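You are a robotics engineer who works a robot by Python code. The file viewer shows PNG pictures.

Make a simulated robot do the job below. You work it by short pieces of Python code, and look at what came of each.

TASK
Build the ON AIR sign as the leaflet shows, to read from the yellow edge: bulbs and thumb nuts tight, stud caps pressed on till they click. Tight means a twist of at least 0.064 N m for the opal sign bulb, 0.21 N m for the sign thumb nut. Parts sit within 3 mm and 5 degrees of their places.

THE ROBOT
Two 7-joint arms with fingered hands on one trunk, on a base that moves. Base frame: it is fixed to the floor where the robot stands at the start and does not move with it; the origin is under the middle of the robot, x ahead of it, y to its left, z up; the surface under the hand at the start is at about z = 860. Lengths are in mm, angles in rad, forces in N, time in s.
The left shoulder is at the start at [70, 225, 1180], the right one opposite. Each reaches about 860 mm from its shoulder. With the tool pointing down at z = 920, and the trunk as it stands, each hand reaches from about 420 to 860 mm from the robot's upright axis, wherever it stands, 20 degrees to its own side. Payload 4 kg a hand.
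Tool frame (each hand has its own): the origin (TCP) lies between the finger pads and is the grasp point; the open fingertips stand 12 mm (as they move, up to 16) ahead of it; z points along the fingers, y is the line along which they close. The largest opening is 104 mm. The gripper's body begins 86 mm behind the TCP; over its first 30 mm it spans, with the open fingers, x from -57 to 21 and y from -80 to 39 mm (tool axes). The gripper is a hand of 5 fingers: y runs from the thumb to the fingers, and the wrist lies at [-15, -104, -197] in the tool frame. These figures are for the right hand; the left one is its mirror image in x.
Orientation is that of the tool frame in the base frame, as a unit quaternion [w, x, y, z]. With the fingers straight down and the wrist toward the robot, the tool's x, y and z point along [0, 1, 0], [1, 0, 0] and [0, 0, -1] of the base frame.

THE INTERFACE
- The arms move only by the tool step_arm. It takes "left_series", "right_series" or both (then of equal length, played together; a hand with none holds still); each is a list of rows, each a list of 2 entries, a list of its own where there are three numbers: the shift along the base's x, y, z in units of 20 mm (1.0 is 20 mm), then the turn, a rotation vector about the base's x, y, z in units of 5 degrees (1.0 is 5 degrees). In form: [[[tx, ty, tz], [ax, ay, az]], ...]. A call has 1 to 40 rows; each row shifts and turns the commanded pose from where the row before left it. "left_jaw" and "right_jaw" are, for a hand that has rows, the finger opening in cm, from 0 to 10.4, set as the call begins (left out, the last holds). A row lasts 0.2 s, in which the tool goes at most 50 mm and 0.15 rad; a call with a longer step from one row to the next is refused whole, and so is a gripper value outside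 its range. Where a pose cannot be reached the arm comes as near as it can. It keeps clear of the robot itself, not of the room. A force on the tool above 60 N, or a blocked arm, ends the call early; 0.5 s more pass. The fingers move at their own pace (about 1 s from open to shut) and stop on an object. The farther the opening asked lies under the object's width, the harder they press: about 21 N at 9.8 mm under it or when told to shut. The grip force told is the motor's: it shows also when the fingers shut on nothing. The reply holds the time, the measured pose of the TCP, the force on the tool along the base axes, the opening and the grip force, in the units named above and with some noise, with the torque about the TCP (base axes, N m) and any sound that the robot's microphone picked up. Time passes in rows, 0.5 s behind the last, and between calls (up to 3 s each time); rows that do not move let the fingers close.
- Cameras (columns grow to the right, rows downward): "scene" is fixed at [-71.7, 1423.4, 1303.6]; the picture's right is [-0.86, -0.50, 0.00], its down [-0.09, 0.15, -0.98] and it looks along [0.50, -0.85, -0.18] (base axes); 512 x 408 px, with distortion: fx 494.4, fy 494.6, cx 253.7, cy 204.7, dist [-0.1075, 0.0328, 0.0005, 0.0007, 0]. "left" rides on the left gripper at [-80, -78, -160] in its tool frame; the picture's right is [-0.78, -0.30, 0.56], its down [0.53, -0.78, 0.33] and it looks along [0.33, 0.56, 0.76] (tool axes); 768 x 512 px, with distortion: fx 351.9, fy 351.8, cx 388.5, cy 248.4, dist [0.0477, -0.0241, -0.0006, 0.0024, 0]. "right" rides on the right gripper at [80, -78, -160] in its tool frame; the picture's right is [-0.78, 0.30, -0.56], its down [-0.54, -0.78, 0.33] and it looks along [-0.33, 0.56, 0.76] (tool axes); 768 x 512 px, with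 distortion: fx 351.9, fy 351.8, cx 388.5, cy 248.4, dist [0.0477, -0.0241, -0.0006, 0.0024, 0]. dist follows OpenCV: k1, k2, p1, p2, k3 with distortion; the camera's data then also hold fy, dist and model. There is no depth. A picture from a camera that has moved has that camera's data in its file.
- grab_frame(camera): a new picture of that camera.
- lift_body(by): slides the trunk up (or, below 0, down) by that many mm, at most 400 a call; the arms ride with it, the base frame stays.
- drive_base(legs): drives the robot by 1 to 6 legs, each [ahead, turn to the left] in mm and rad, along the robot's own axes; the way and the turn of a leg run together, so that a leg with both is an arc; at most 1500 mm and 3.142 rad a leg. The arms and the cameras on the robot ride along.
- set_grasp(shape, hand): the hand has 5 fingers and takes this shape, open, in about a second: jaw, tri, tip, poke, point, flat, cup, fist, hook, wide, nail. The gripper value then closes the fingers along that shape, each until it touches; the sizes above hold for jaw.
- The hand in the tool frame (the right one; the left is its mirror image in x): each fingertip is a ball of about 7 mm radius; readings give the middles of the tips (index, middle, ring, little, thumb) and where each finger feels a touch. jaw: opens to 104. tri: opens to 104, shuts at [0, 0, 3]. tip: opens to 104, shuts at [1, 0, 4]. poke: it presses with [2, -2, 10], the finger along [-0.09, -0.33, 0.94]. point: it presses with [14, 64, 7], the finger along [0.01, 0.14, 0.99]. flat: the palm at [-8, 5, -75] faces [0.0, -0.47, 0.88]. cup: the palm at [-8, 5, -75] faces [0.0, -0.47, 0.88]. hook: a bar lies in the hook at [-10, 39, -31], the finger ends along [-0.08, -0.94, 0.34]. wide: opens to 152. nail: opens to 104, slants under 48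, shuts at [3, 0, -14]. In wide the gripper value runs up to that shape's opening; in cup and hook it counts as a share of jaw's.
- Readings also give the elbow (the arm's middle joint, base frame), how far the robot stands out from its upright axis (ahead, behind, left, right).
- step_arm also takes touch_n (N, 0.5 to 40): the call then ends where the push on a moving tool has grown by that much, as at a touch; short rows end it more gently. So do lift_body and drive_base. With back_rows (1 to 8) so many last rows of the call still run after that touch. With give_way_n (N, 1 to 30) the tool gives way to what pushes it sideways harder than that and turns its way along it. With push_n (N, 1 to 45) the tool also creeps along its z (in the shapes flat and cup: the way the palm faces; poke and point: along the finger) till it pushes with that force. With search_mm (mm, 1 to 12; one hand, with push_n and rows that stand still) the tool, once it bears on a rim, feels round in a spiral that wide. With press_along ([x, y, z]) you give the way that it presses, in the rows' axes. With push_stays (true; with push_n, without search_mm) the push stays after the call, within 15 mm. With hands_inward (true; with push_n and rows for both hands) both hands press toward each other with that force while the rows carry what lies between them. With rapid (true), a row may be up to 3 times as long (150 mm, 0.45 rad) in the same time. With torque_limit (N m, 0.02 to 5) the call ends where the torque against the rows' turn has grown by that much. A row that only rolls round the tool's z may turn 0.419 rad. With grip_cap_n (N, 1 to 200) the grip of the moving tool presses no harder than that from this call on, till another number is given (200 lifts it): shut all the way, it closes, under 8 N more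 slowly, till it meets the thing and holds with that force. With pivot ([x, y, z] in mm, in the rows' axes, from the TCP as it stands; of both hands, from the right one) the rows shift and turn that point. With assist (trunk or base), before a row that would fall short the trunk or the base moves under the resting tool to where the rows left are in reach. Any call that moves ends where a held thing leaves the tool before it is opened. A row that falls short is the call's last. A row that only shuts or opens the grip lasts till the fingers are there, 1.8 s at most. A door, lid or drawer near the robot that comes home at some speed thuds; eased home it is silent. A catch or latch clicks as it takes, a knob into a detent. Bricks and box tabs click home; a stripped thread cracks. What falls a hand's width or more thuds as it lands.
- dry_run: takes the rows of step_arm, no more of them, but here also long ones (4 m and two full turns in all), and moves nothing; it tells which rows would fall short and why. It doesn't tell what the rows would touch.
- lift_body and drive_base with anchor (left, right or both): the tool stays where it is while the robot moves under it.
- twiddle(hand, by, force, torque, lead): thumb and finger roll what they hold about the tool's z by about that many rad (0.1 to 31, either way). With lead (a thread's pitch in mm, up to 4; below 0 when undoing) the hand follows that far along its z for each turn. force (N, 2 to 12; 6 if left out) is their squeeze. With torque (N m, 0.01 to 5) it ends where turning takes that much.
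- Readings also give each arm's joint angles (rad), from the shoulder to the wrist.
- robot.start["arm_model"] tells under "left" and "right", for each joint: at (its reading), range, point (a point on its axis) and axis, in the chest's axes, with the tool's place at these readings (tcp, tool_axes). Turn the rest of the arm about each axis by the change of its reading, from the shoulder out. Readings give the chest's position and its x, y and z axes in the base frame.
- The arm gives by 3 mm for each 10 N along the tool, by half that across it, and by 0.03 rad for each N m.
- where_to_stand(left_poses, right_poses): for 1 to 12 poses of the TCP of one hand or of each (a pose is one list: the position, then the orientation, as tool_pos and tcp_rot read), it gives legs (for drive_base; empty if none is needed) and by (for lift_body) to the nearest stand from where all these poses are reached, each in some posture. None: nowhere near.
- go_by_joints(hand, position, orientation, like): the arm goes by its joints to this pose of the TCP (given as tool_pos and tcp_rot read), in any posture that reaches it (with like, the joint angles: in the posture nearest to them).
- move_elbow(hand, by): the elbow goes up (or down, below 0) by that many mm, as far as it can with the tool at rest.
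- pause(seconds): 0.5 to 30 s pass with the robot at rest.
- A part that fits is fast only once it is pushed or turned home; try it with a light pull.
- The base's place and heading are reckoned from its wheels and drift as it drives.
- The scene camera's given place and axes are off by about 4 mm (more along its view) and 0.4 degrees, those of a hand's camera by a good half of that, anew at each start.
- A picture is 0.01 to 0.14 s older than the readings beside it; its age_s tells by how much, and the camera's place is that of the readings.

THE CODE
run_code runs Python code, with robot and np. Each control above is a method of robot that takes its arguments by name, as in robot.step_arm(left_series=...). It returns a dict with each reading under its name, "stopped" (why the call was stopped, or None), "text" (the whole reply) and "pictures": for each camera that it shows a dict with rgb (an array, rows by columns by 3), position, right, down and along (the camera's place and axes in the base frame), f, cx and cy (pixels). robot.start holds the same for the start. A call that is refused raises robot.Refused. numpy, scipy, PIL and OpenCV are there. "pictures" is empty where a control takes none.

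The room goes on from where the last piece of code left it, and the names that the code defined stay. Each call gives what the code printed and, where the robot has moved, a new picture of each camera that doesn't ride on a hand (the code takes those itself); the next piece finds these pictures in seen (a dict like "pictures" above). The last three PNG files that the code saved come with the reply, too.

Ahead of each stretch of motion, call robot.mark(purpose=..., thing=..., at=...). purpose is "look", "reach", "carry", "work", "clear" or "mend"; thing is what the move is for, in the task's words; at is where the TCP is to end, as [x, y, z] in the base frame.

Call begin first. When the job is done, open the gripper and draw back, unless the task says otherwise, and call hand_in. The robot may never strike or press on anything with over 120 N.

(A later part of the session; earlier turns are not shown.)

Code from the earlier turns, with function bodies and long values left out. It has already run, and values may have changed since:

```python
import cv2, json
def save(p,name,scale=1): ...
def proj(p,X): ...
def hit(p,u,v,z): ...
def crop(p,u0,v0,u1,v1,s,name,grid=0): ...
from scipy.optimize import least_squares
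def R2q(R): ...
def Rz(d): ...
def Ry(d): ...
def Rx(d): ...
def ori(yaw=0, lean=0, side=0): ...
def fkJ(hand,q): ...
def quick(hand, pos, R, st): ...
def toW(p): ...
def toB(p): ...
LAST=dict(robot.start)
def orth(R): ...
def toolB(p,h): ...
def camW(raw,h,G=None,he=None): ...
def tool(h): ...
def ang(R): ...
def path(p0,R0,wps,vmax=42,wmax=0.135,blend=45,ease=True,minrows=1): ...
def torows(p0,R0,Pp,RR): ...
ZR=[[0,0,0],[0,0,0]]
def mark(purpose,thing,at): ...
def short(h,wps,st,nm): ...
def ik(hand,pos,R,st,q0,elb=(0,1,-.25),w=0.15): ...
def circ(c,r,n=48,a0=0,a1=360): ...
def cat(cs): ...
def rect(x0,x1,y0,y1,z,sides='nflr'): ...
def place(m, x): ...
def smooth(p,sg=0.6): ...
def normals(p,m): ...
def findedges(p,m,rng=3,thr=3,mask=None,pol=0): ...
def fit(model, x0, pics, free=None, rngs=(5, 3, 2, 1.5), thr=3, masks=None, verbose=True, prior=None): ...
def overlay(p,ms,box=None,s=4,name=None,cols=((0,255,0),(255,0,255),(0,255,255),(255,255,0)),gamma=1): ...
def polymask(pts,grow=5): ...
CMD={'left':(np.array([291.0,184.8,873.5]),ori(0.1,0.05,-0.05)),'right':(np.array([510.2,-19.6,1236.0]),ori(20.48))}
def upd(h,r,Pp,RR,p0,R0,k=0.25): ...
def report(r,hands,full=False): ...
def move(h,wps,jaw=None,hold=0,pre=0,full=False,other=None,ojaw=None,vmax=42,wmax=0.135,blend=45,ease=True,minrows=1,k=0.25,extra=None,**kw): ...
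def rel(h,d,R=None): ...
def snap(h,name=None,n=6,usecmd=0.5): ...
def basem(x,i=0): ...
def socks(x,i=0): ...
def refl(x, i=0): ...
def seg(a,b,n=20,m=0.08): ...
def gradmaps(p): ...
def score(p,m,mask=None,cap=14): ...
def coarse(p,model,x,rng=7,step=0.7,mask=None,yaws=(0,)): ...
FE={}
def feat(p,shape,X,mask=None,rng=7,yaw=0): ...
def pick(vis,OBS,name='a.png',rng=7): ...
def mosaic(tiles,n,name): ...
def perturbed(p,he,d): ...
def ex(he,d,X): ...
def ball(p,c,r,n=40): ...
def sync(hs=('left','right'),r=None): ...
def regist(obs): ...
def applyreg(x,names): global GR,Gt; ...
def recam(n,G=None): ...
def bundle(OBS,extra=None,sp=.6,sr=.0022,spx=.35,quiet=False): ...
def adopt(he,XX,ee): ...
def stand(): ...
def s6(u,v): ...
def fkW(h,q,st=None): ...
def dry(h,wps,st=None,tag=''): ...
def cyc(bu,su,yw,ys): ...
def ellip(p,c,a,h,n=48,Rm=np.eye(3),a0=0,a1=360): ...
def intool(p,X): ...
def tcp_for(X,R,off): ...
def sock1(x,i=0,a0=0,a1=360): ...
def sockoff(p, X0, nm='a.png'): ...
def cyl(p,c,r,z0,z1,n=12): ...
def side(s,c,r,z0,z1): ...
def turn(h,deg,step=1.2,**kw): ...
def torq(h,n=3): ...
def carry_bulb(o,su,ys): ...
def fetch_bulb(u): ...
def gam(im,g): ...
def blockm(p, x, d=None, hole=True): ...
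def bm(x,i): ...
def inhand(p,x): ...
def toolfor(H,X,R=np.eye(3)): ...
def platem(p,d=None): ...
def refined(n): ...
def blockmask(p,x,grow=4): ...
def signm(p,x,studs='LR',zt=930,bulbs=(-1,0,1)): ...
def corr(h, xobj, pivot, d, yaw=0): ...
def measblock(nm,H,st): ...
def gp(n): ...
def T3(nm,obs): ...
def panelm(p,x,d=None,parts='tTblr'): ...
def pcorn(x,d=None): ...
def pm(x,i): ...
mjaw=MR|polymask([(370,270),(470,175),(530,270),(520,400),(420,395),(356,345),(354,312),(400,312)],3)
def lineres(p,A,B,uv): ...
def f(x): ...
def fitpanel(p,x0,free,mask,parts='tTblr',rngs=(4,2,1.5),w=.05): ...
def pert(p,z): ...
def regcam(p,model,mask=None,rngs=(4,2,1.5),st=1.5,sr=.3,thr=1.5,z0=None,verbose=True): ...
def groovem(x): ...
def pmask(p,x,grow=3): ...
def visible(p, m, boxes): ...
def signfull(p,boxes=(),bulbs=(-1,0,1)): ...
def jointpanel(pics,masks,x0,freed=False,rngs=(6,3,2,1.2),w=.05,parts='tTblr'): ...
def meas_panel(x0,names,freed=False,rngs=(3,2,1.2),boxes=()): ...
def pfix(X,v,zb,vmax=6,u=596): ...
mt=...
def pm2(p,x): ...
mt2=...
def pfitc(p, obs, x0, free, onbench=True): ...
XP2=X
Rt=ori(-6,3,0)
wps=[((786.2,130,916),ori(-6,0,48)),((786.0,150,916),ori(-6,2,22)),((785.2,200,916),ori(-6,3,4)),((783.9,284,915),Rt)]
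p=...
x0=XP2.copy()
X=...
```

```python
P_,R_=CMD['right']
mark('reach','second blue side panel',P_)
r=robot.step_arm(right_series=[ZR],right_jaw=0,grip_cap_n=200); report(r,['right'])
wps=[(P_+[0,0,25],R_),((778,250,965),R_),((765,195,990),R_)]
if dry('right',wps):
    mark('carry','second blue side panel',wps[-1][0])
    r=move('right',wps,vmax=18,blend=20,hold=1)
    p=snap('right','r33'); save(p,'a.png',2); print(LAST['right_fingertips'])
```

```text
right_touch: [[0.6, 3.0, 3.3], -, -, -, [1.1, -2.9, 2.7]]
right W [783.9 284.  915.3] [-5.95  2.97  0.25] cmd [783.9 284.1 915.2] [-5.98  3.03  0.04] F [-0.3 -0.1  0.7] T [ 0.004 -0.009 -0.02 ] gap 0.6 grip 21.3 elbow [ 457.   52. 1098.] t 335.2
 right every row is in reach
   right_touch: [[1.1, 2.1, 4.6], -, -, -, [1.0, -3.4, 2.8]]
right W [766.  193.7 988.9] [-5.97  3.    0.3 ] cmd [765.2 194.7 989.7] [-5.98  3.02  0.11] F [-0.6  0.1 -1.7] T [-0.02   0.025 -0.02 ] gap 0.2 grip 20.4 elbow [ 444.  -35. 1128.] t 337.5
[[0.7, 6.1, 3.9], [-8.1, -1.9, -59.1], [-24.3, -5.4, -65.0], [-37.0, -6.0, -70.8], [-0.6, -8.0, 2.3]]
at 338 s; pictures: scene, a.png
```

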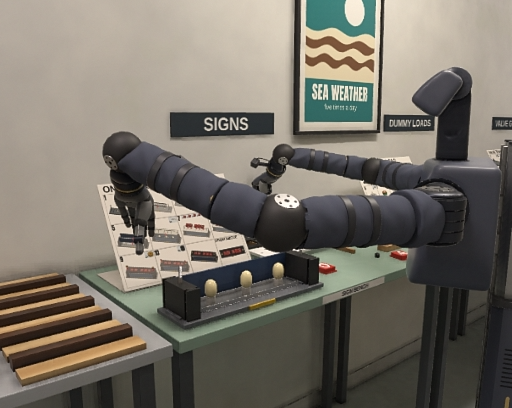

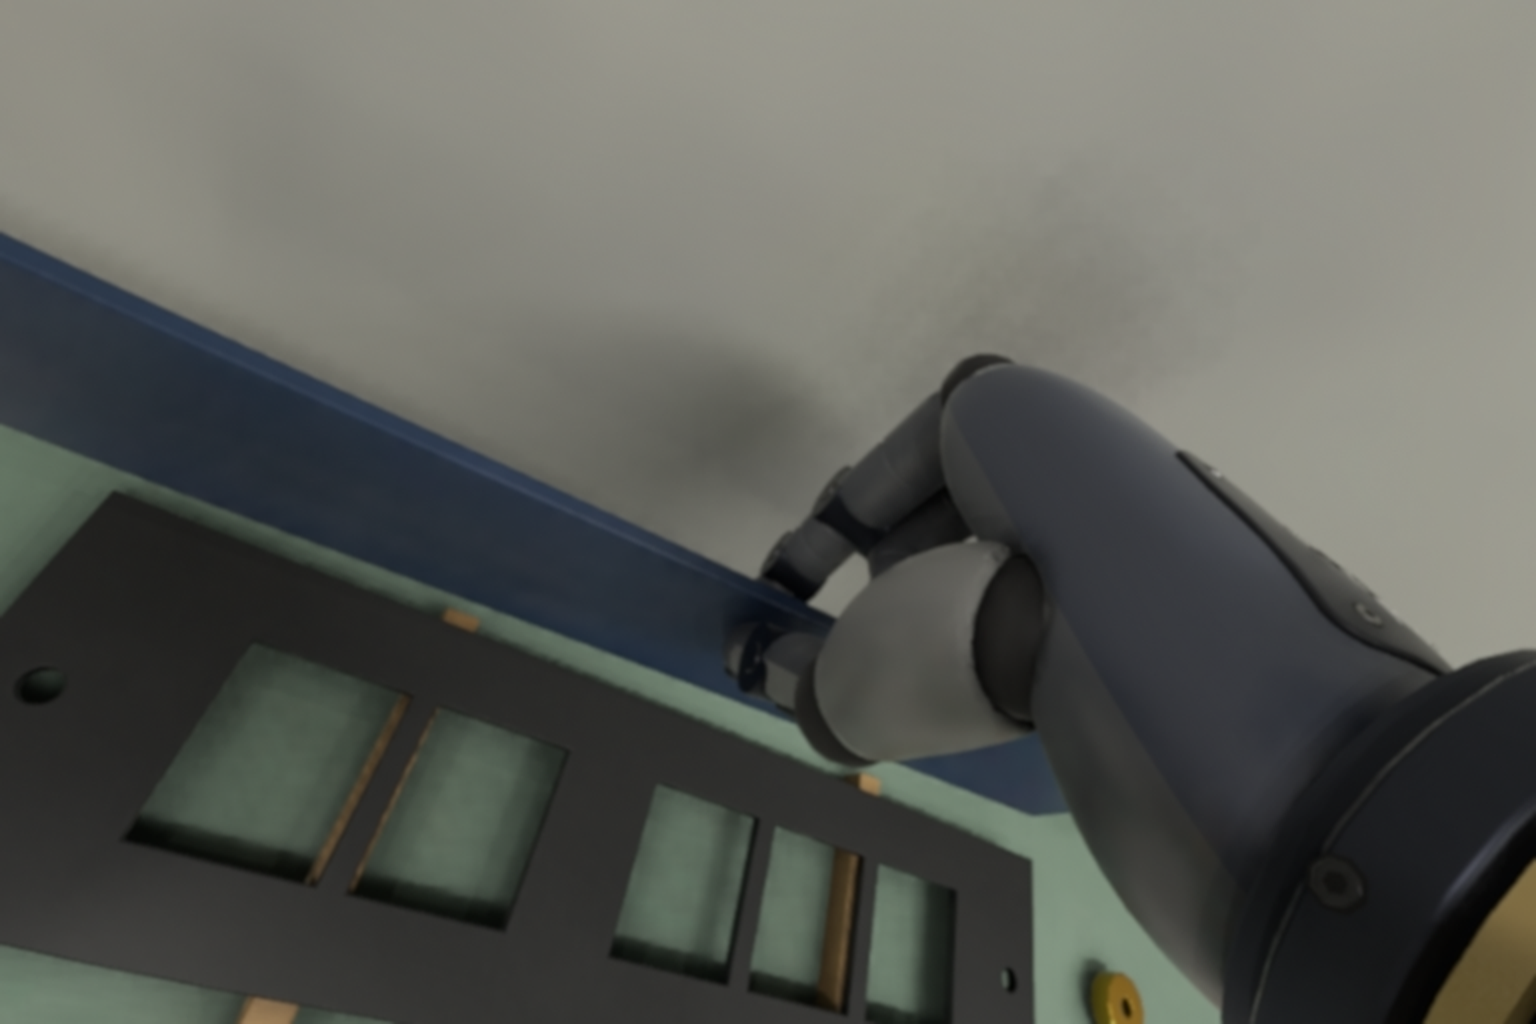

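```python
x0=np.r_[p['tp']+[-.5,2,12.4],1,0,0]
X=fit(lambda x,i:panelm(p,x),x0,[p],free=[0,1,2,3,4,5],masks=[mt2],rngs=(5,3,2,1.5),thr=1.5,prior=lambda x:(x-x0)*np.array([.5,.5,1,.1,.3,.3]))
HP2=inhand(p,X)
Ph,Rh=toolfor(HP2,[293.1,596,1028]); print(Ph,ang(Rh))
wps=[((600,180,1035),Rh),((440,400,1064),Rh),((305,580,1064),Rh),(Ph+[0,0,20],Rh),(Ph,Rh)]
if dry('right',wps):
    mark('carry','second blue side panel',Ph)
    r=move('right',wps,vmax=32,hold=1,blend=35)
    p=snap('right','r34'); q=snap('left','l21'); s=snap('scene','s12')
    X0=np.r_[p['tp']+p['tR']@HP2[0],0,0,0]
    overlay(p,[panelm(p,X0)],[0,0,768,512],2,'a.png',gamma=.7);overlay(q,[panelm(q,X0)],[400,0,768,340],3,'b.png',gamma=.7);overlay(s,[panelm(s,X0)],[150,210,340,335],7,'c.png',gamma=.7)
```

```text
fit [ 767.3   198.54 1001.12    0.89    2.33   -1.49] n [92] med 0.06 sd [0.35 2.05 0.59 0.14 0.14 0.33]
  in tool [  5.     1.45 -12.18] rel. angles [ 6.87  5.35 -1.43]
[ 292.20324591  591.52406616 1015.56513411] [-6.84  5.14  2.06]
 right every row is in reach
   right_touch: [[0.1, 1.6, 4.4], -, -, -, [1.3, -3.0, 3.0]]
right W [ 290.9  591.9 1017.1] [-6.61  5.25  1.8 ] cmd [ 292.   591.5 1015.9] [-6.78  5.17  2.  ] F [ 0.1 -0.4 -2. ] T [-0.006 -0.013 -0.01 ] gap 0.3 grip 20.7 elbow [ 318.  316. 1245.] t 342.9
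at 343 s; pictures: scene, a.png, b.png, c.png
```

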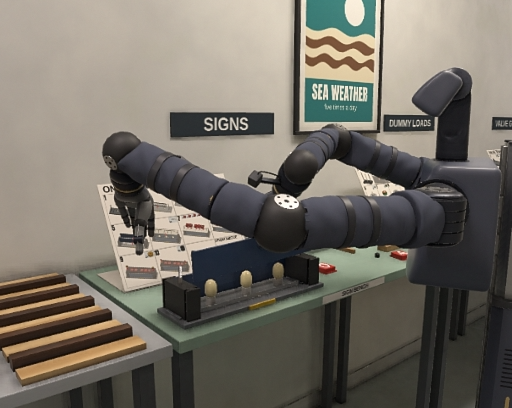

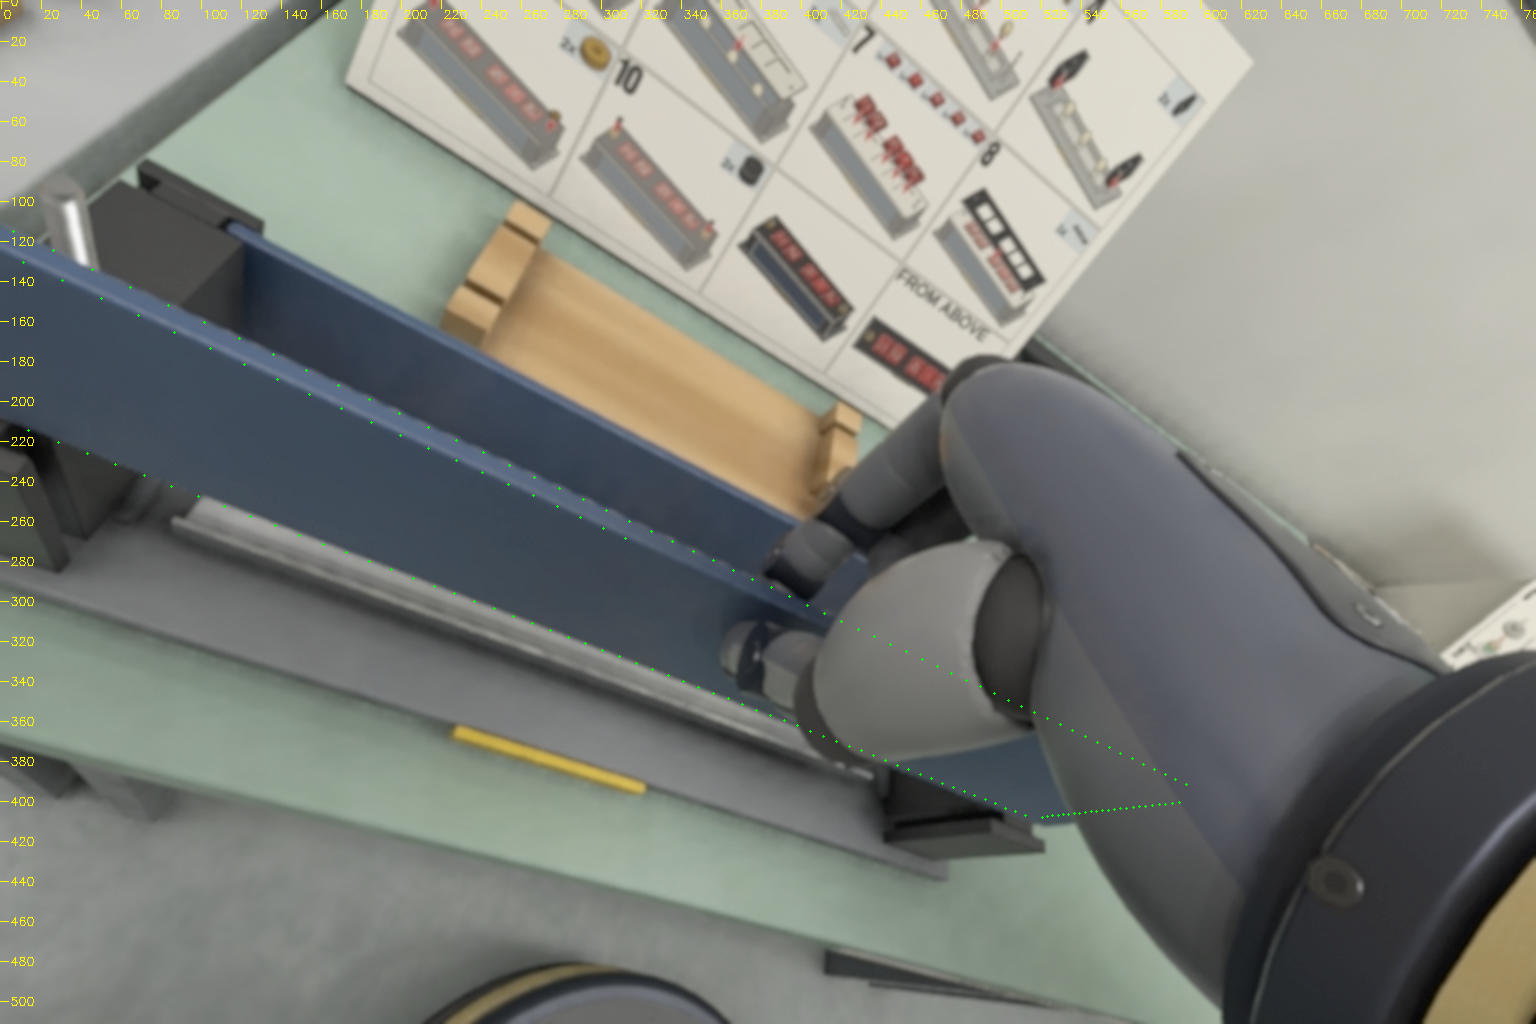

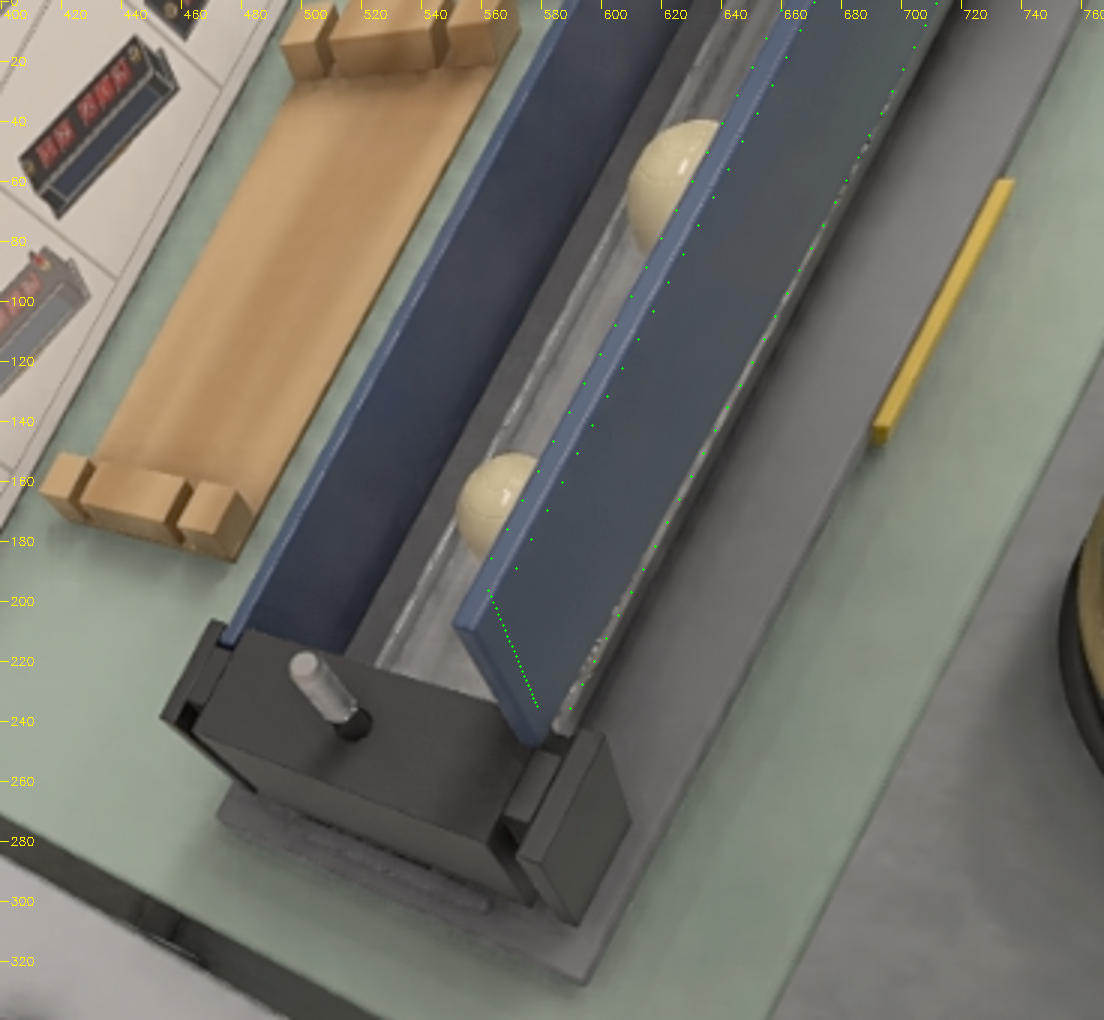

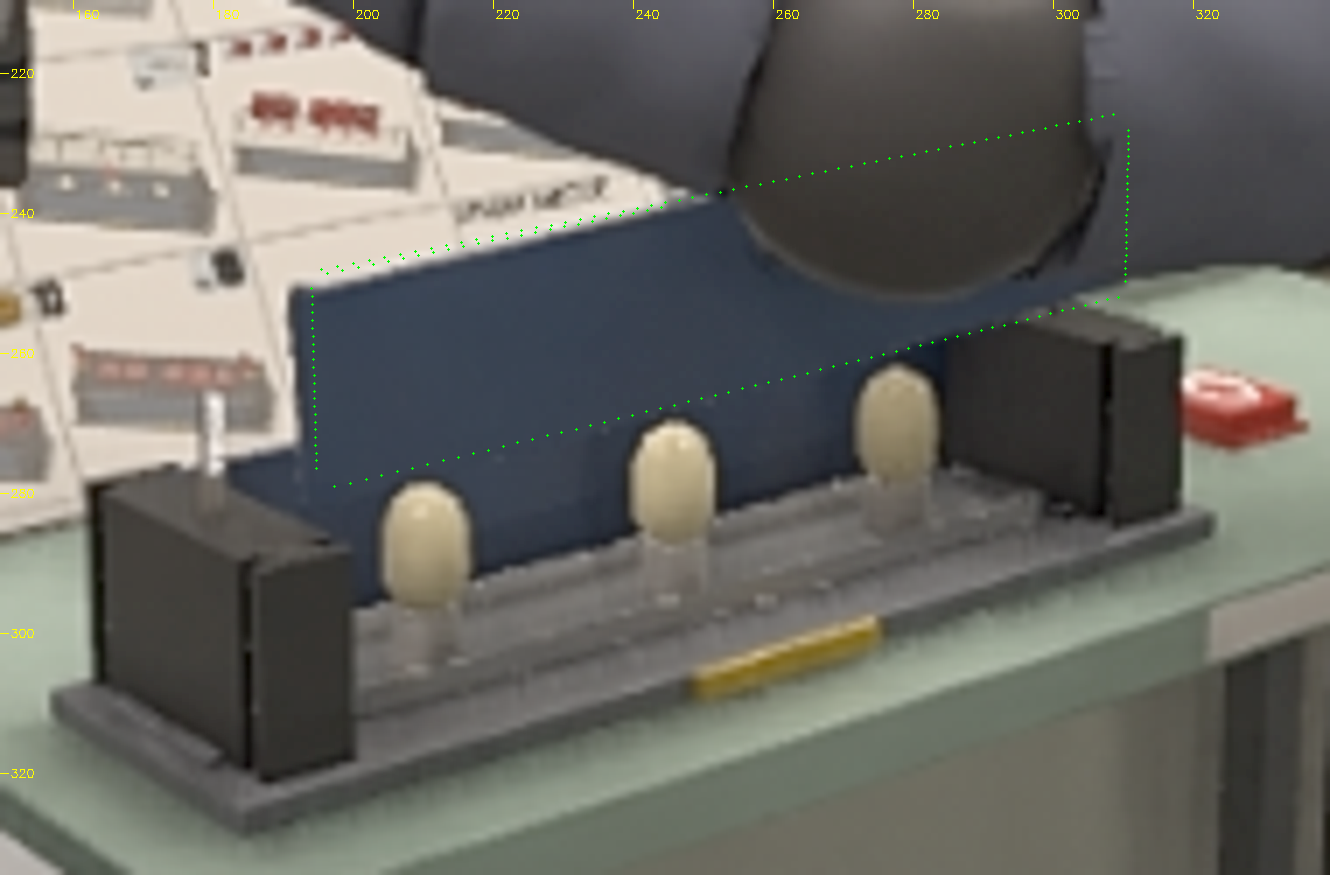

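```python
BOXP=[((381.7,596,908.5),np.array([2.2,173,34]))]
msc=np.zeros((408,512),bool); cv2.fillPoly(msc.view(np.uint8),[np.array([(205,215),(250,235),(262,250),(280,256),(300,253),(330,252),(330,200),(205,200)],np.int32)],1)
MSC2=msc.copy()
def meas2(x0,names,rngs=(3,2,1.2),w=.05,pics=None):
    if pics is None: p=snap('right',names[0],n=4); q=snap('left',names[1],n=4); s=snap('scene',names[2],n=4)
    else: p,q,s=pics
    x0=np.array(x0[:6],float)
    p2=regcam(p,signfull(p,BOXP),mjaw|pmask(p,x0,6),rngs=(3,1.5,1.2))
    q2=regcam(q,signfull(q,BOXP),pmask(q,x0,6),rngs=(3,1.5,1.2))
    s2=pert(s,np.array([-2.45,1.85,2.53,0,.05,.04]))
    X=jointpanel([p2,q2,s2],[mt2,None,MSC2],x0,False,rngs=rngs,w=w)
    R=Rz(X[3])@Ry(X[4])@Rx(X[5]); print('bottom ends',np.round([X[:3]+R@[0,k*X[6],-X[8]] for k in(1,-1)],1))
    return X,p2,q2,s2
obs=[(q,0,551.5,207),(q,1,558,209.5),(q,2,581.5,247),(p,3,517,412),(s,1,193,251)]
def res(x):
    C=pcorn(x); return np.concatenate([proj(pp,C[i])[0]-[u,v] for pp,i,u,v in obs]+[(x-X0)*.1])
x1=least_squares(res,X0).x; print(np.round(x1,2),np.round(res(x1)[:10],1))
X,p2,q2,s2=meas2(x1,None,pics=(p,q,s))
overlay(p2,[panelm(p2,X[:6])],[0,80,620,460],2.5,'a.png',gamma=.7);overlay(q2,[panelm(q2,X[:6])],[500,120,680,320],5,'b.png',gamma=.7);overlay(s2,[panelm(s2,X[:6])],[150,210,340,335],7,'c.png',gamma=.7)
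inhand(p2,X)
```

```text
[ 291.82  603.08 1028.66   -1.17    0.49   -2.04] [-0.8 -0.4  1.1 -0.6 -0.3  1.   0.2 -0.  -1.3  1.2]
regcam [-1.52  1.34 -1.01 -0.11 -0.3  -0.05] n 180 of 601 med 0.29
regcam [-0.21  0.72 -1.32 -0.4   0.02  0.11] n 278 of 640 med 0.27
fit [ 291.15  603.66 1029.84   -1.34    0.61   -2.11  173.3     2.25   67.6 ] n [93, 94, 105] med 0.3 sd [0.14 0.15 0.23 0.04 0.11 0.11]
bottom ends [[294.4 774.3 955.9]
 [286.4 428.  968.7]]
  in tool [ 12.13  -0.01 -12.38] rel. angles [ 5.27  6.   -3.42]
at 343 s; pictures: a.png, b.png, c.png
```

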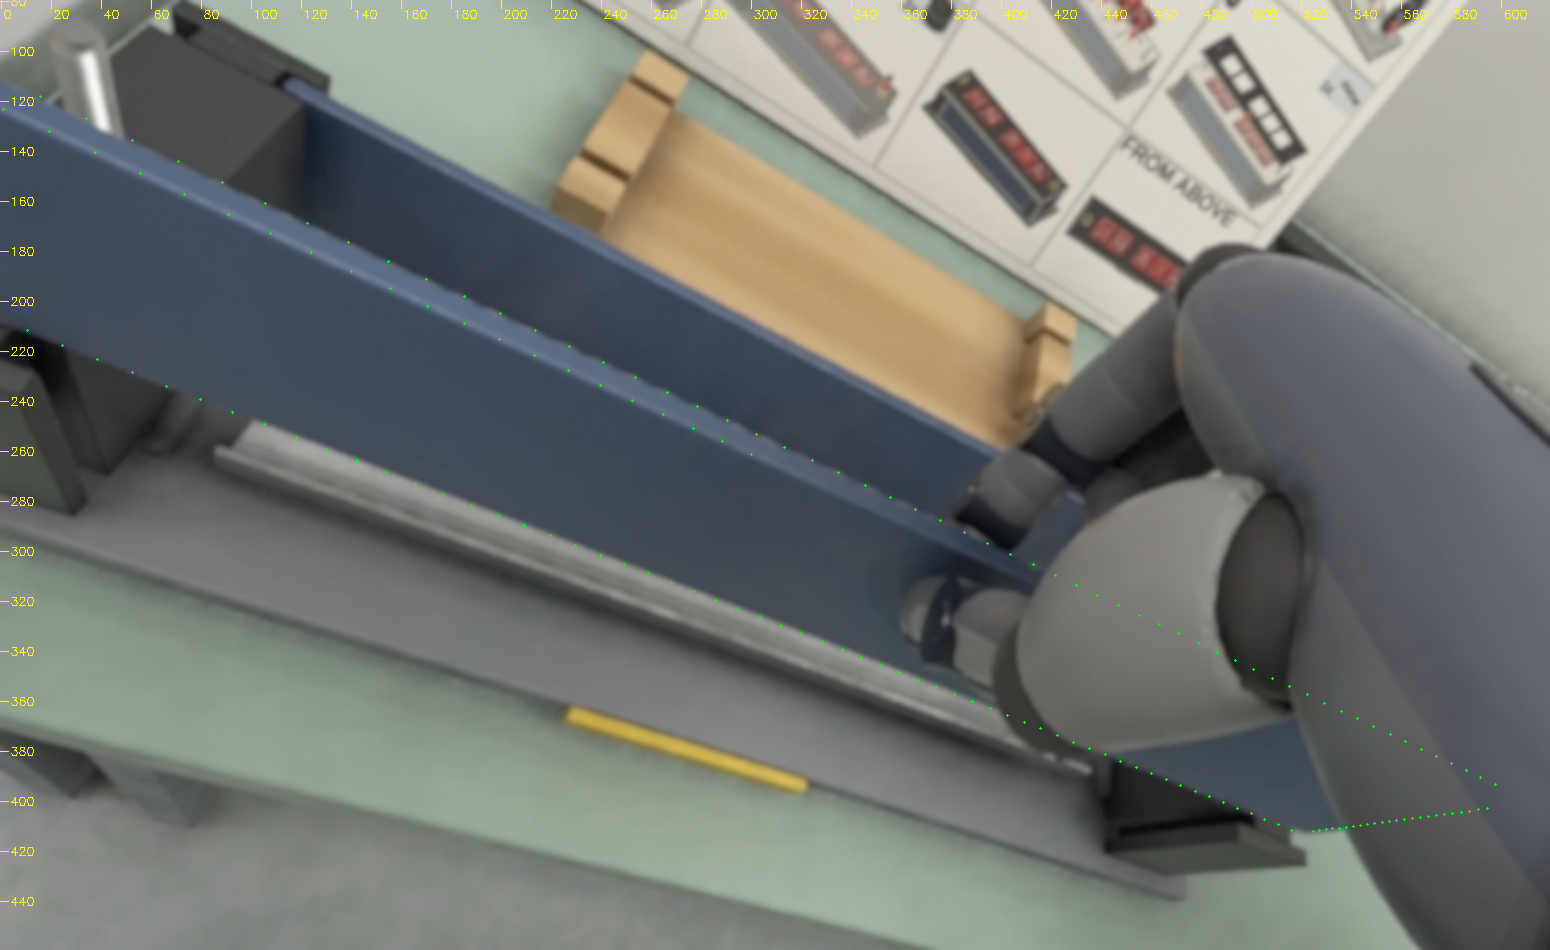

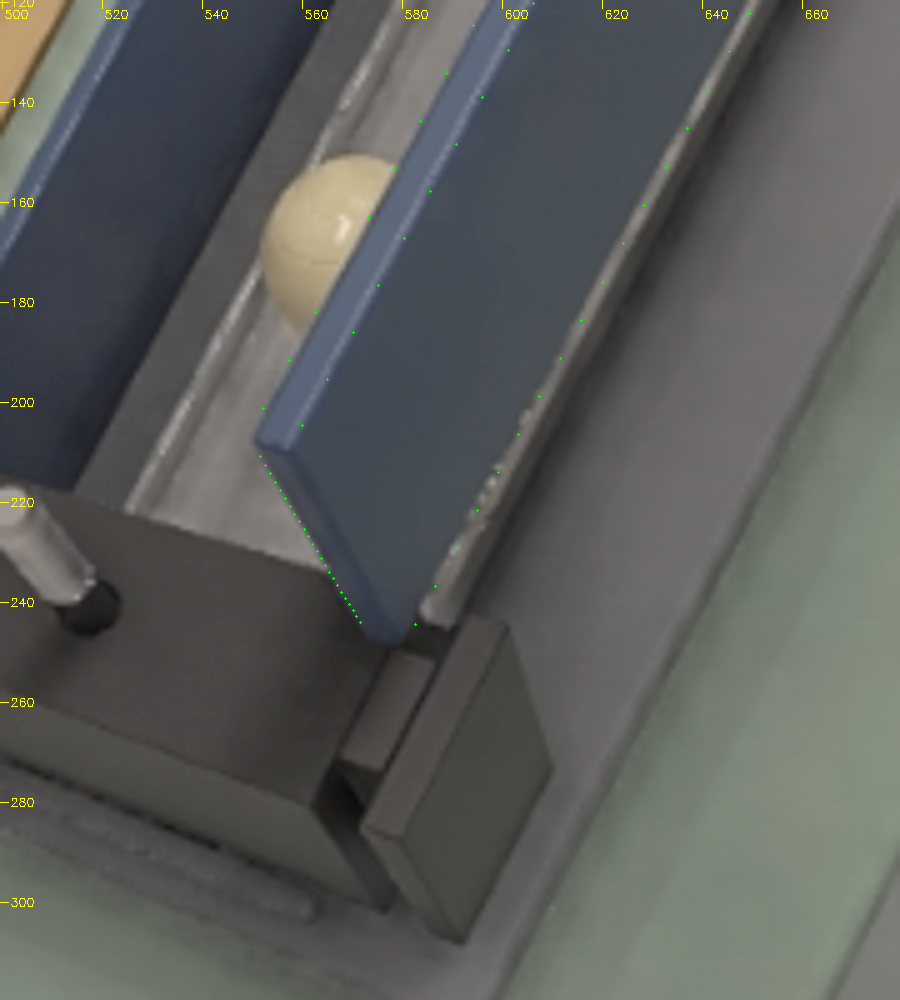

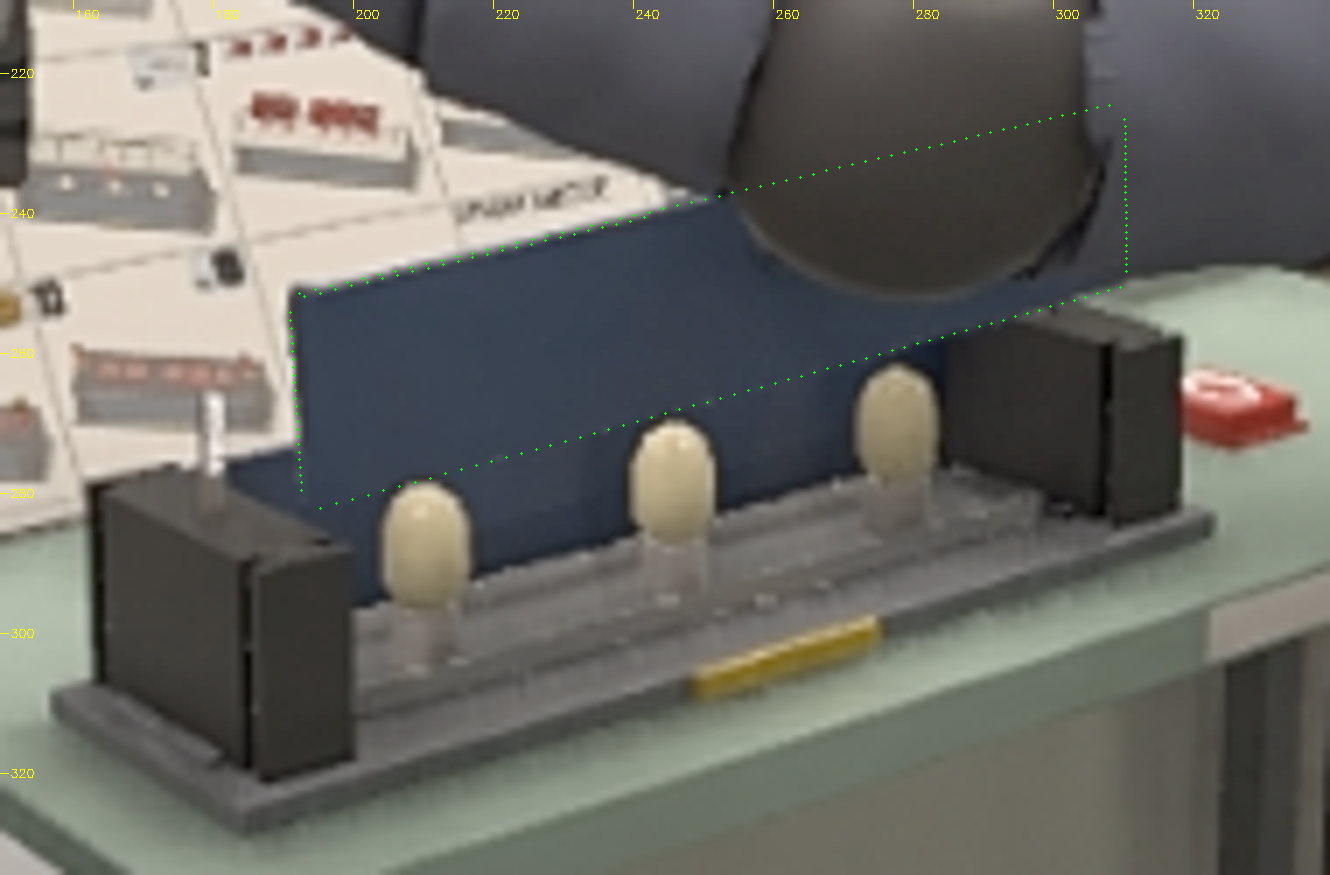

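```python
tgt=pfix(X,293.1,949)
mark('carry','second blue side panel',tgt[0])
r=move('right',[tgt],vmax=6,hold=1,minrows=3)
X,p2,q2,s2=meas2([293.6,596,1016.6,0,.6,0],('r35','l22','s13'),rngs=(5,3,2,1.2))
inhand(p2,X)
overlay(p2,[panelm(p2,X[:6])],[400,350,600,460],7,'a.png',gamma=.6);overlay(q2,[panelm(q2,X[:6])],[540,180,640,290],9,'b.png',gamma=.6);overlay(s2,[panelm(s2,X[:6])],[150,210,340,335],7,'c.png',gamma=.7)
```

```text
right_touch: [[1.6, 2.2, 4.1], -, -, -, [1.2, -3.7, 3.0]]
right W [ 294.7  585.6 1002.6] [-5.66  5.07  4.14] cmd [ 294.8  584.6 1002.3] [-5.5   4.99  4.11] F [-0.8 -0.2 -0.5] T [ 0.013 -0.006  0.01 ] gap 0.3 grip 21.1 elbow [ 330.  304. 1238.] t 344.2
regcam [-2.32  1.09 -0.32 -0.23 -0.09  0.01] n 160 of 601 med 0.22
regcam [-0.24  1.06 -1.13 -0.43  0.02  0.07] n 291 of 640 med 0.3
fit [ 293.34  595.99 1015.98   -0.27    0.62    0.09  173.3     2.25   67.6 ] n [93, 98, 131] med 0.31 sd [0.15 0.19 0.25 0.07 0.09 0.13]
bottom ends [[293.4 769.4 948.7]
 [291.8 422.8 948.1]]
  in tool [ 11.1   -1.29 -12.78] rel. angles [ 5.36  6.06 -3.56]
at 344 s; pictures: scene, a.png, b.png, c.png
```

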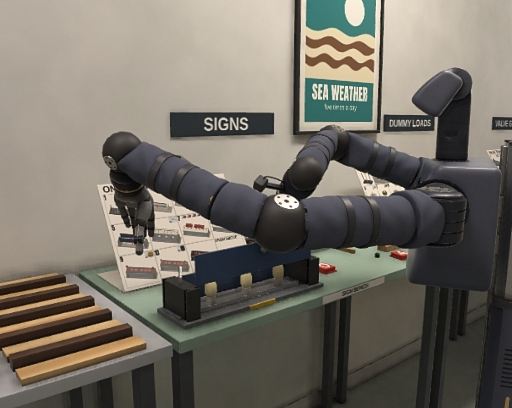

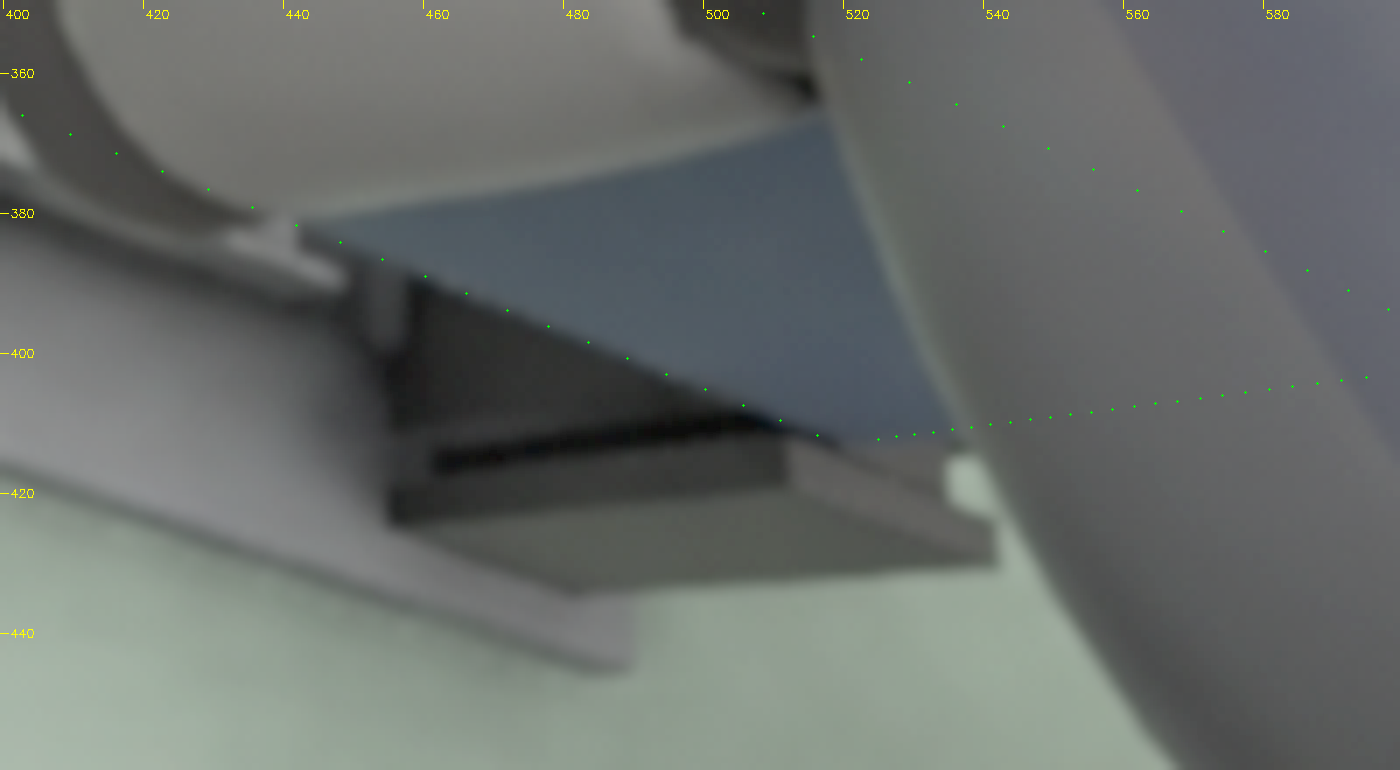

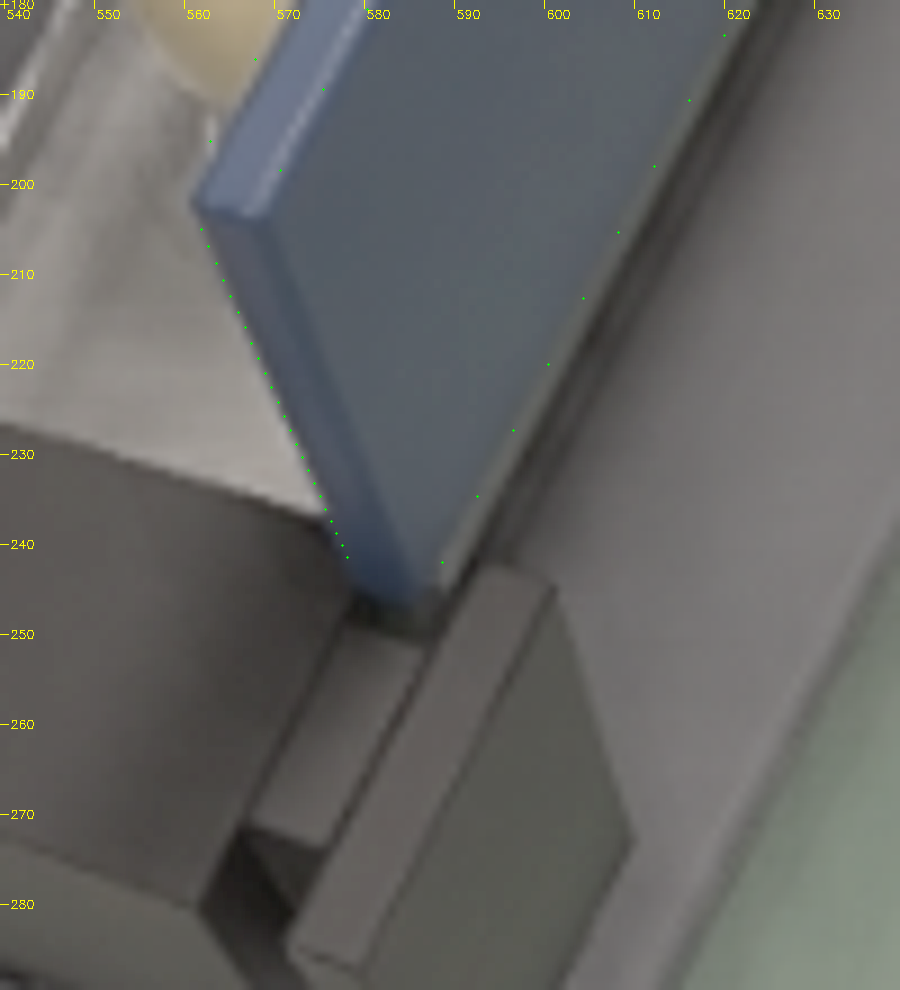

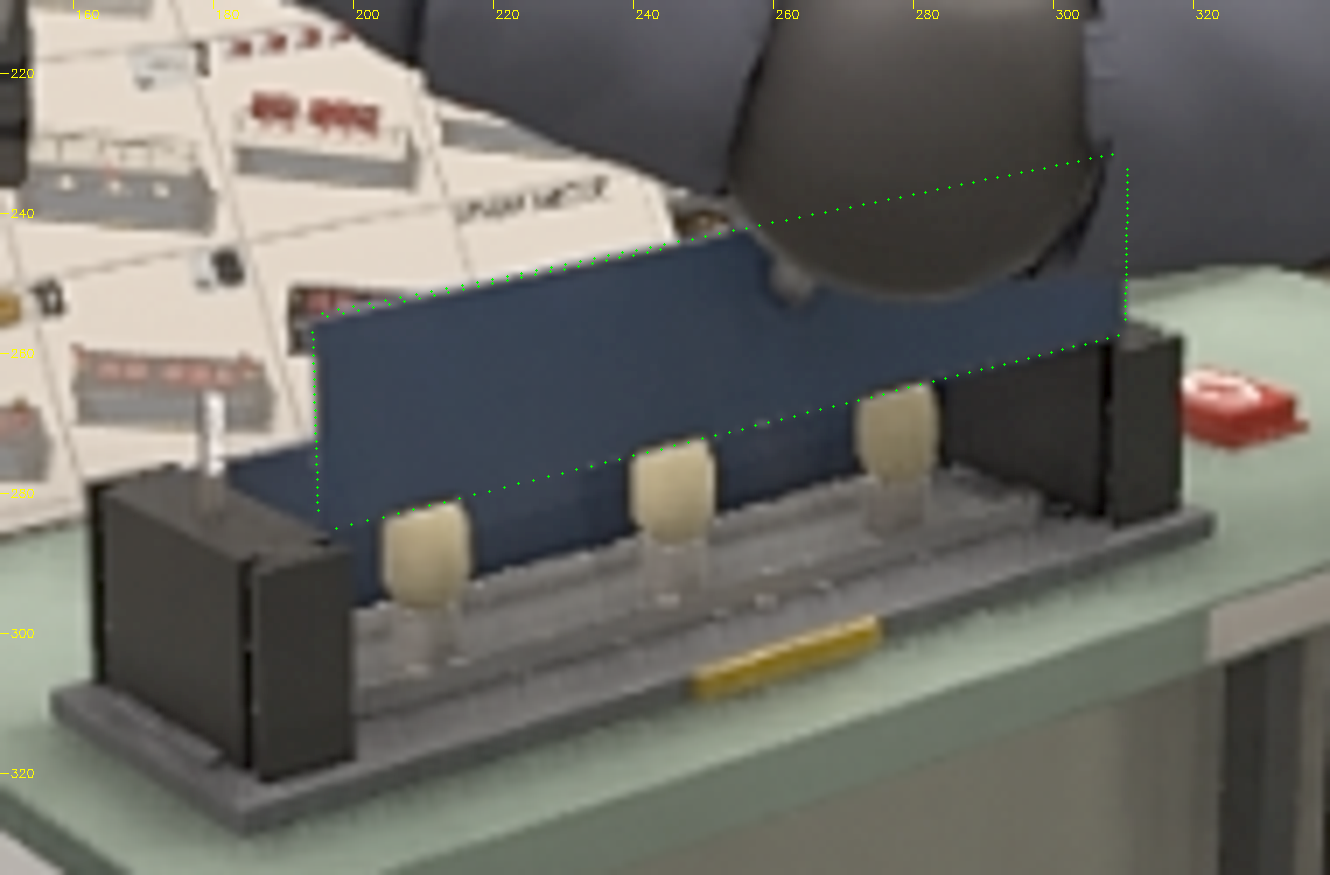

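```python
Xc=X.copy();Xc[5]=0
t1=pfix(Xc,293.05,947); t2=(t1[0]+[0,0,-12],t1[1])
mark('carry','second blue side panel',t2[0]+[0,0,-60])
r=move('right',[t1,t2],vmax=3,blend=.5,ease=False,touch_n=3)
X,p2,q2,s2=meas2([293.8,596,1002.6,0,.6,0],('r35','l22','s13'),rngs=(5,3,2,1.2))
overlay(p2,[panelm(p2,X[:6])],[400,350,600,460],7,'a.png',gamma=.6);overlay(q2,[panelm(q2,X[:6])],[540,180,640,290],9,'b.png',gamma=.6)
```

```text
right_touch: [[0.8, 1.4, 4.0], -, -, -, [1.1, -3.0, 2.3]]
right W [295.1 585.9 988.2] [-5.11  5.1   4.16] cmd [295.1 584.7 988.9] [-5.2   5.02  4.12] F [ 0.6  0.3 -1.3] T [-0.012 -0.026 -0.01 ] gap 0.3 grip 20.8 elbow [ 333.  311. 1229.] t 345.6
regcam [-2.74  1.05  0.27 -0.12 -0.2  -0.  ] n 186 of 601 med 0.29
regcam [-0.29  0.89 -1.11 -0.43  0.01  0.11] n 292 of 640 med 0.29
fit [ 294.31  596.33 1001.56    0.11    0.51   -0.2   173.3     2.25   67.6 ] n [92, 107, 146] med 0.29 sd [0.14 0.16 0.23 0.05 0.07 0.12]
bottom ends [[293.4 769.4 933.4]
 [294.1 422.8 934.6]]
at 346 s; pictures: scene, a.png, b.png
```

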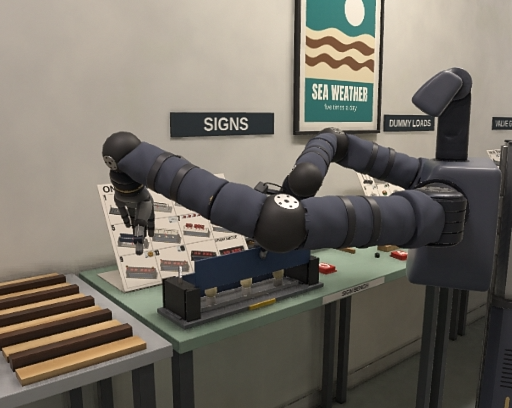

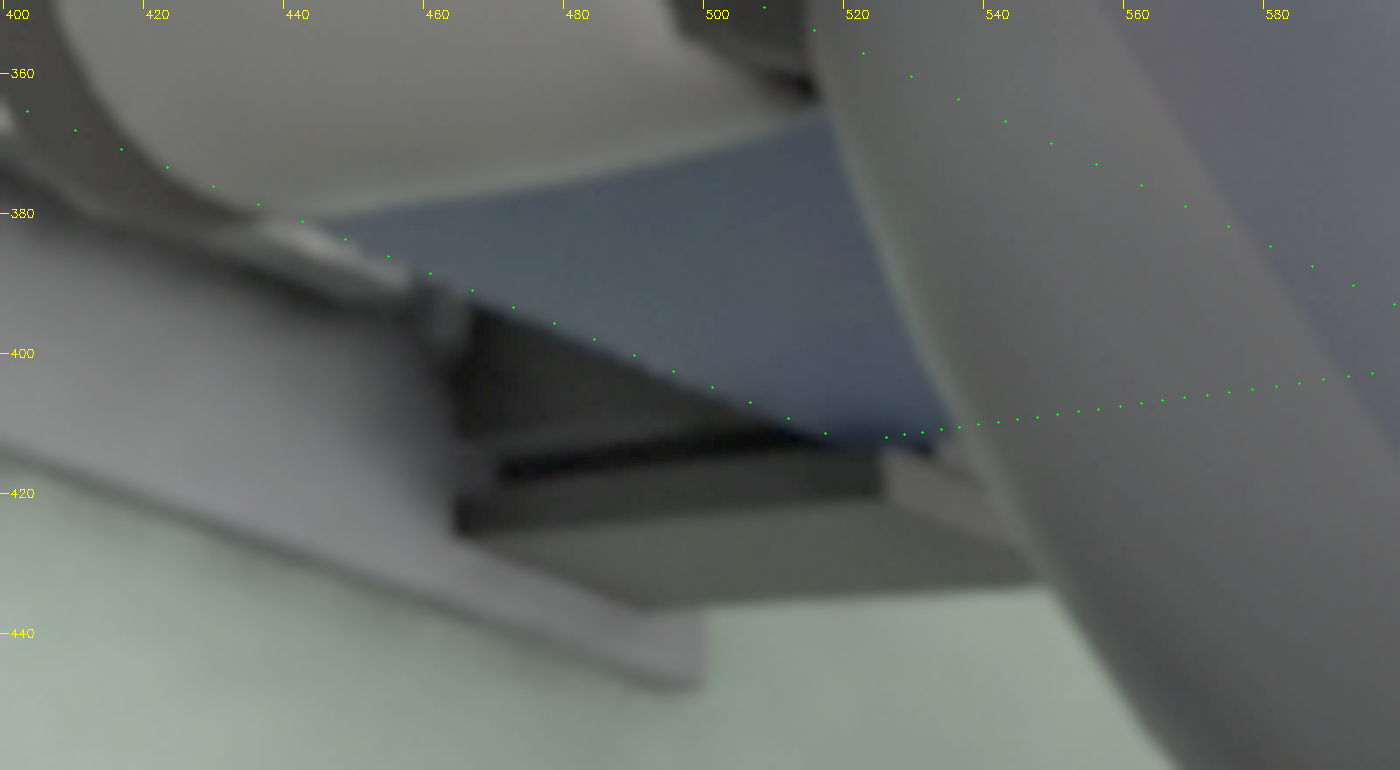

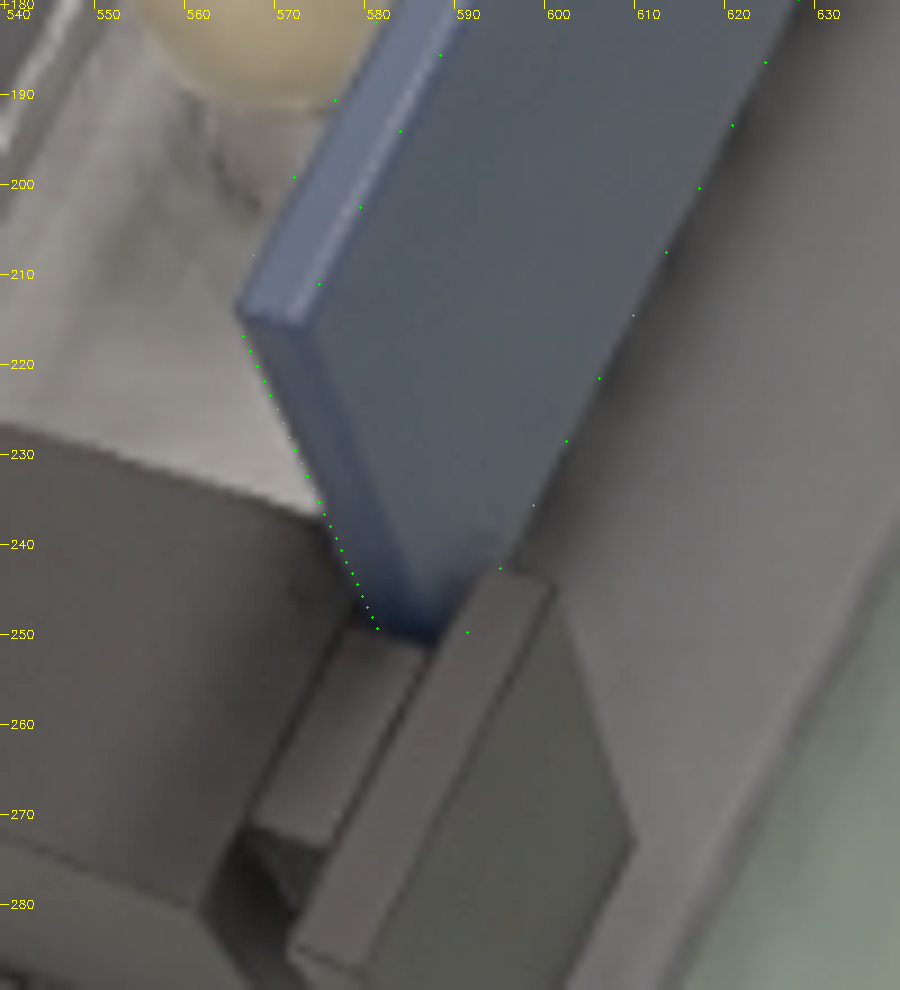

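```python
P_,R_=CMD['right']
mark('carry','second blue side panel',P_+[-1,0,-60])
r=move('right',[(P_+[-1.0,-.3,-62],R_)],vmax=4,ease=False,touch_n=4)
q=snap('left','l23'); s=snap('scene','s14'); crop(q,420,100,680,340,4,'a.png'); crop(s,150,230,340,335,6,'b.png');
```

```text
right_touch: [[0.9, 1.8, 3.9], -, -, -, [0.2, -3.2, 3.4]]
   stopped in row 16 (right hand): the force on the tool changed by as much as was asked; the commanded pose now lies on the row's line, as far along as the tool got
right W [293.4 584.5 928.5] [-5.06  5.12  4.16] cmd [293.8 584.5 928.5] [-5.17  5.04  4.13] F [ 0.8 -0.8 -1.5] T [-0.019 -0.007  0.   ] gap 0.3 grip 21.7 elbow [ 347.  318. 1163.] t 349.8
at 350 s; pictures: scene, a.png, b.png
```

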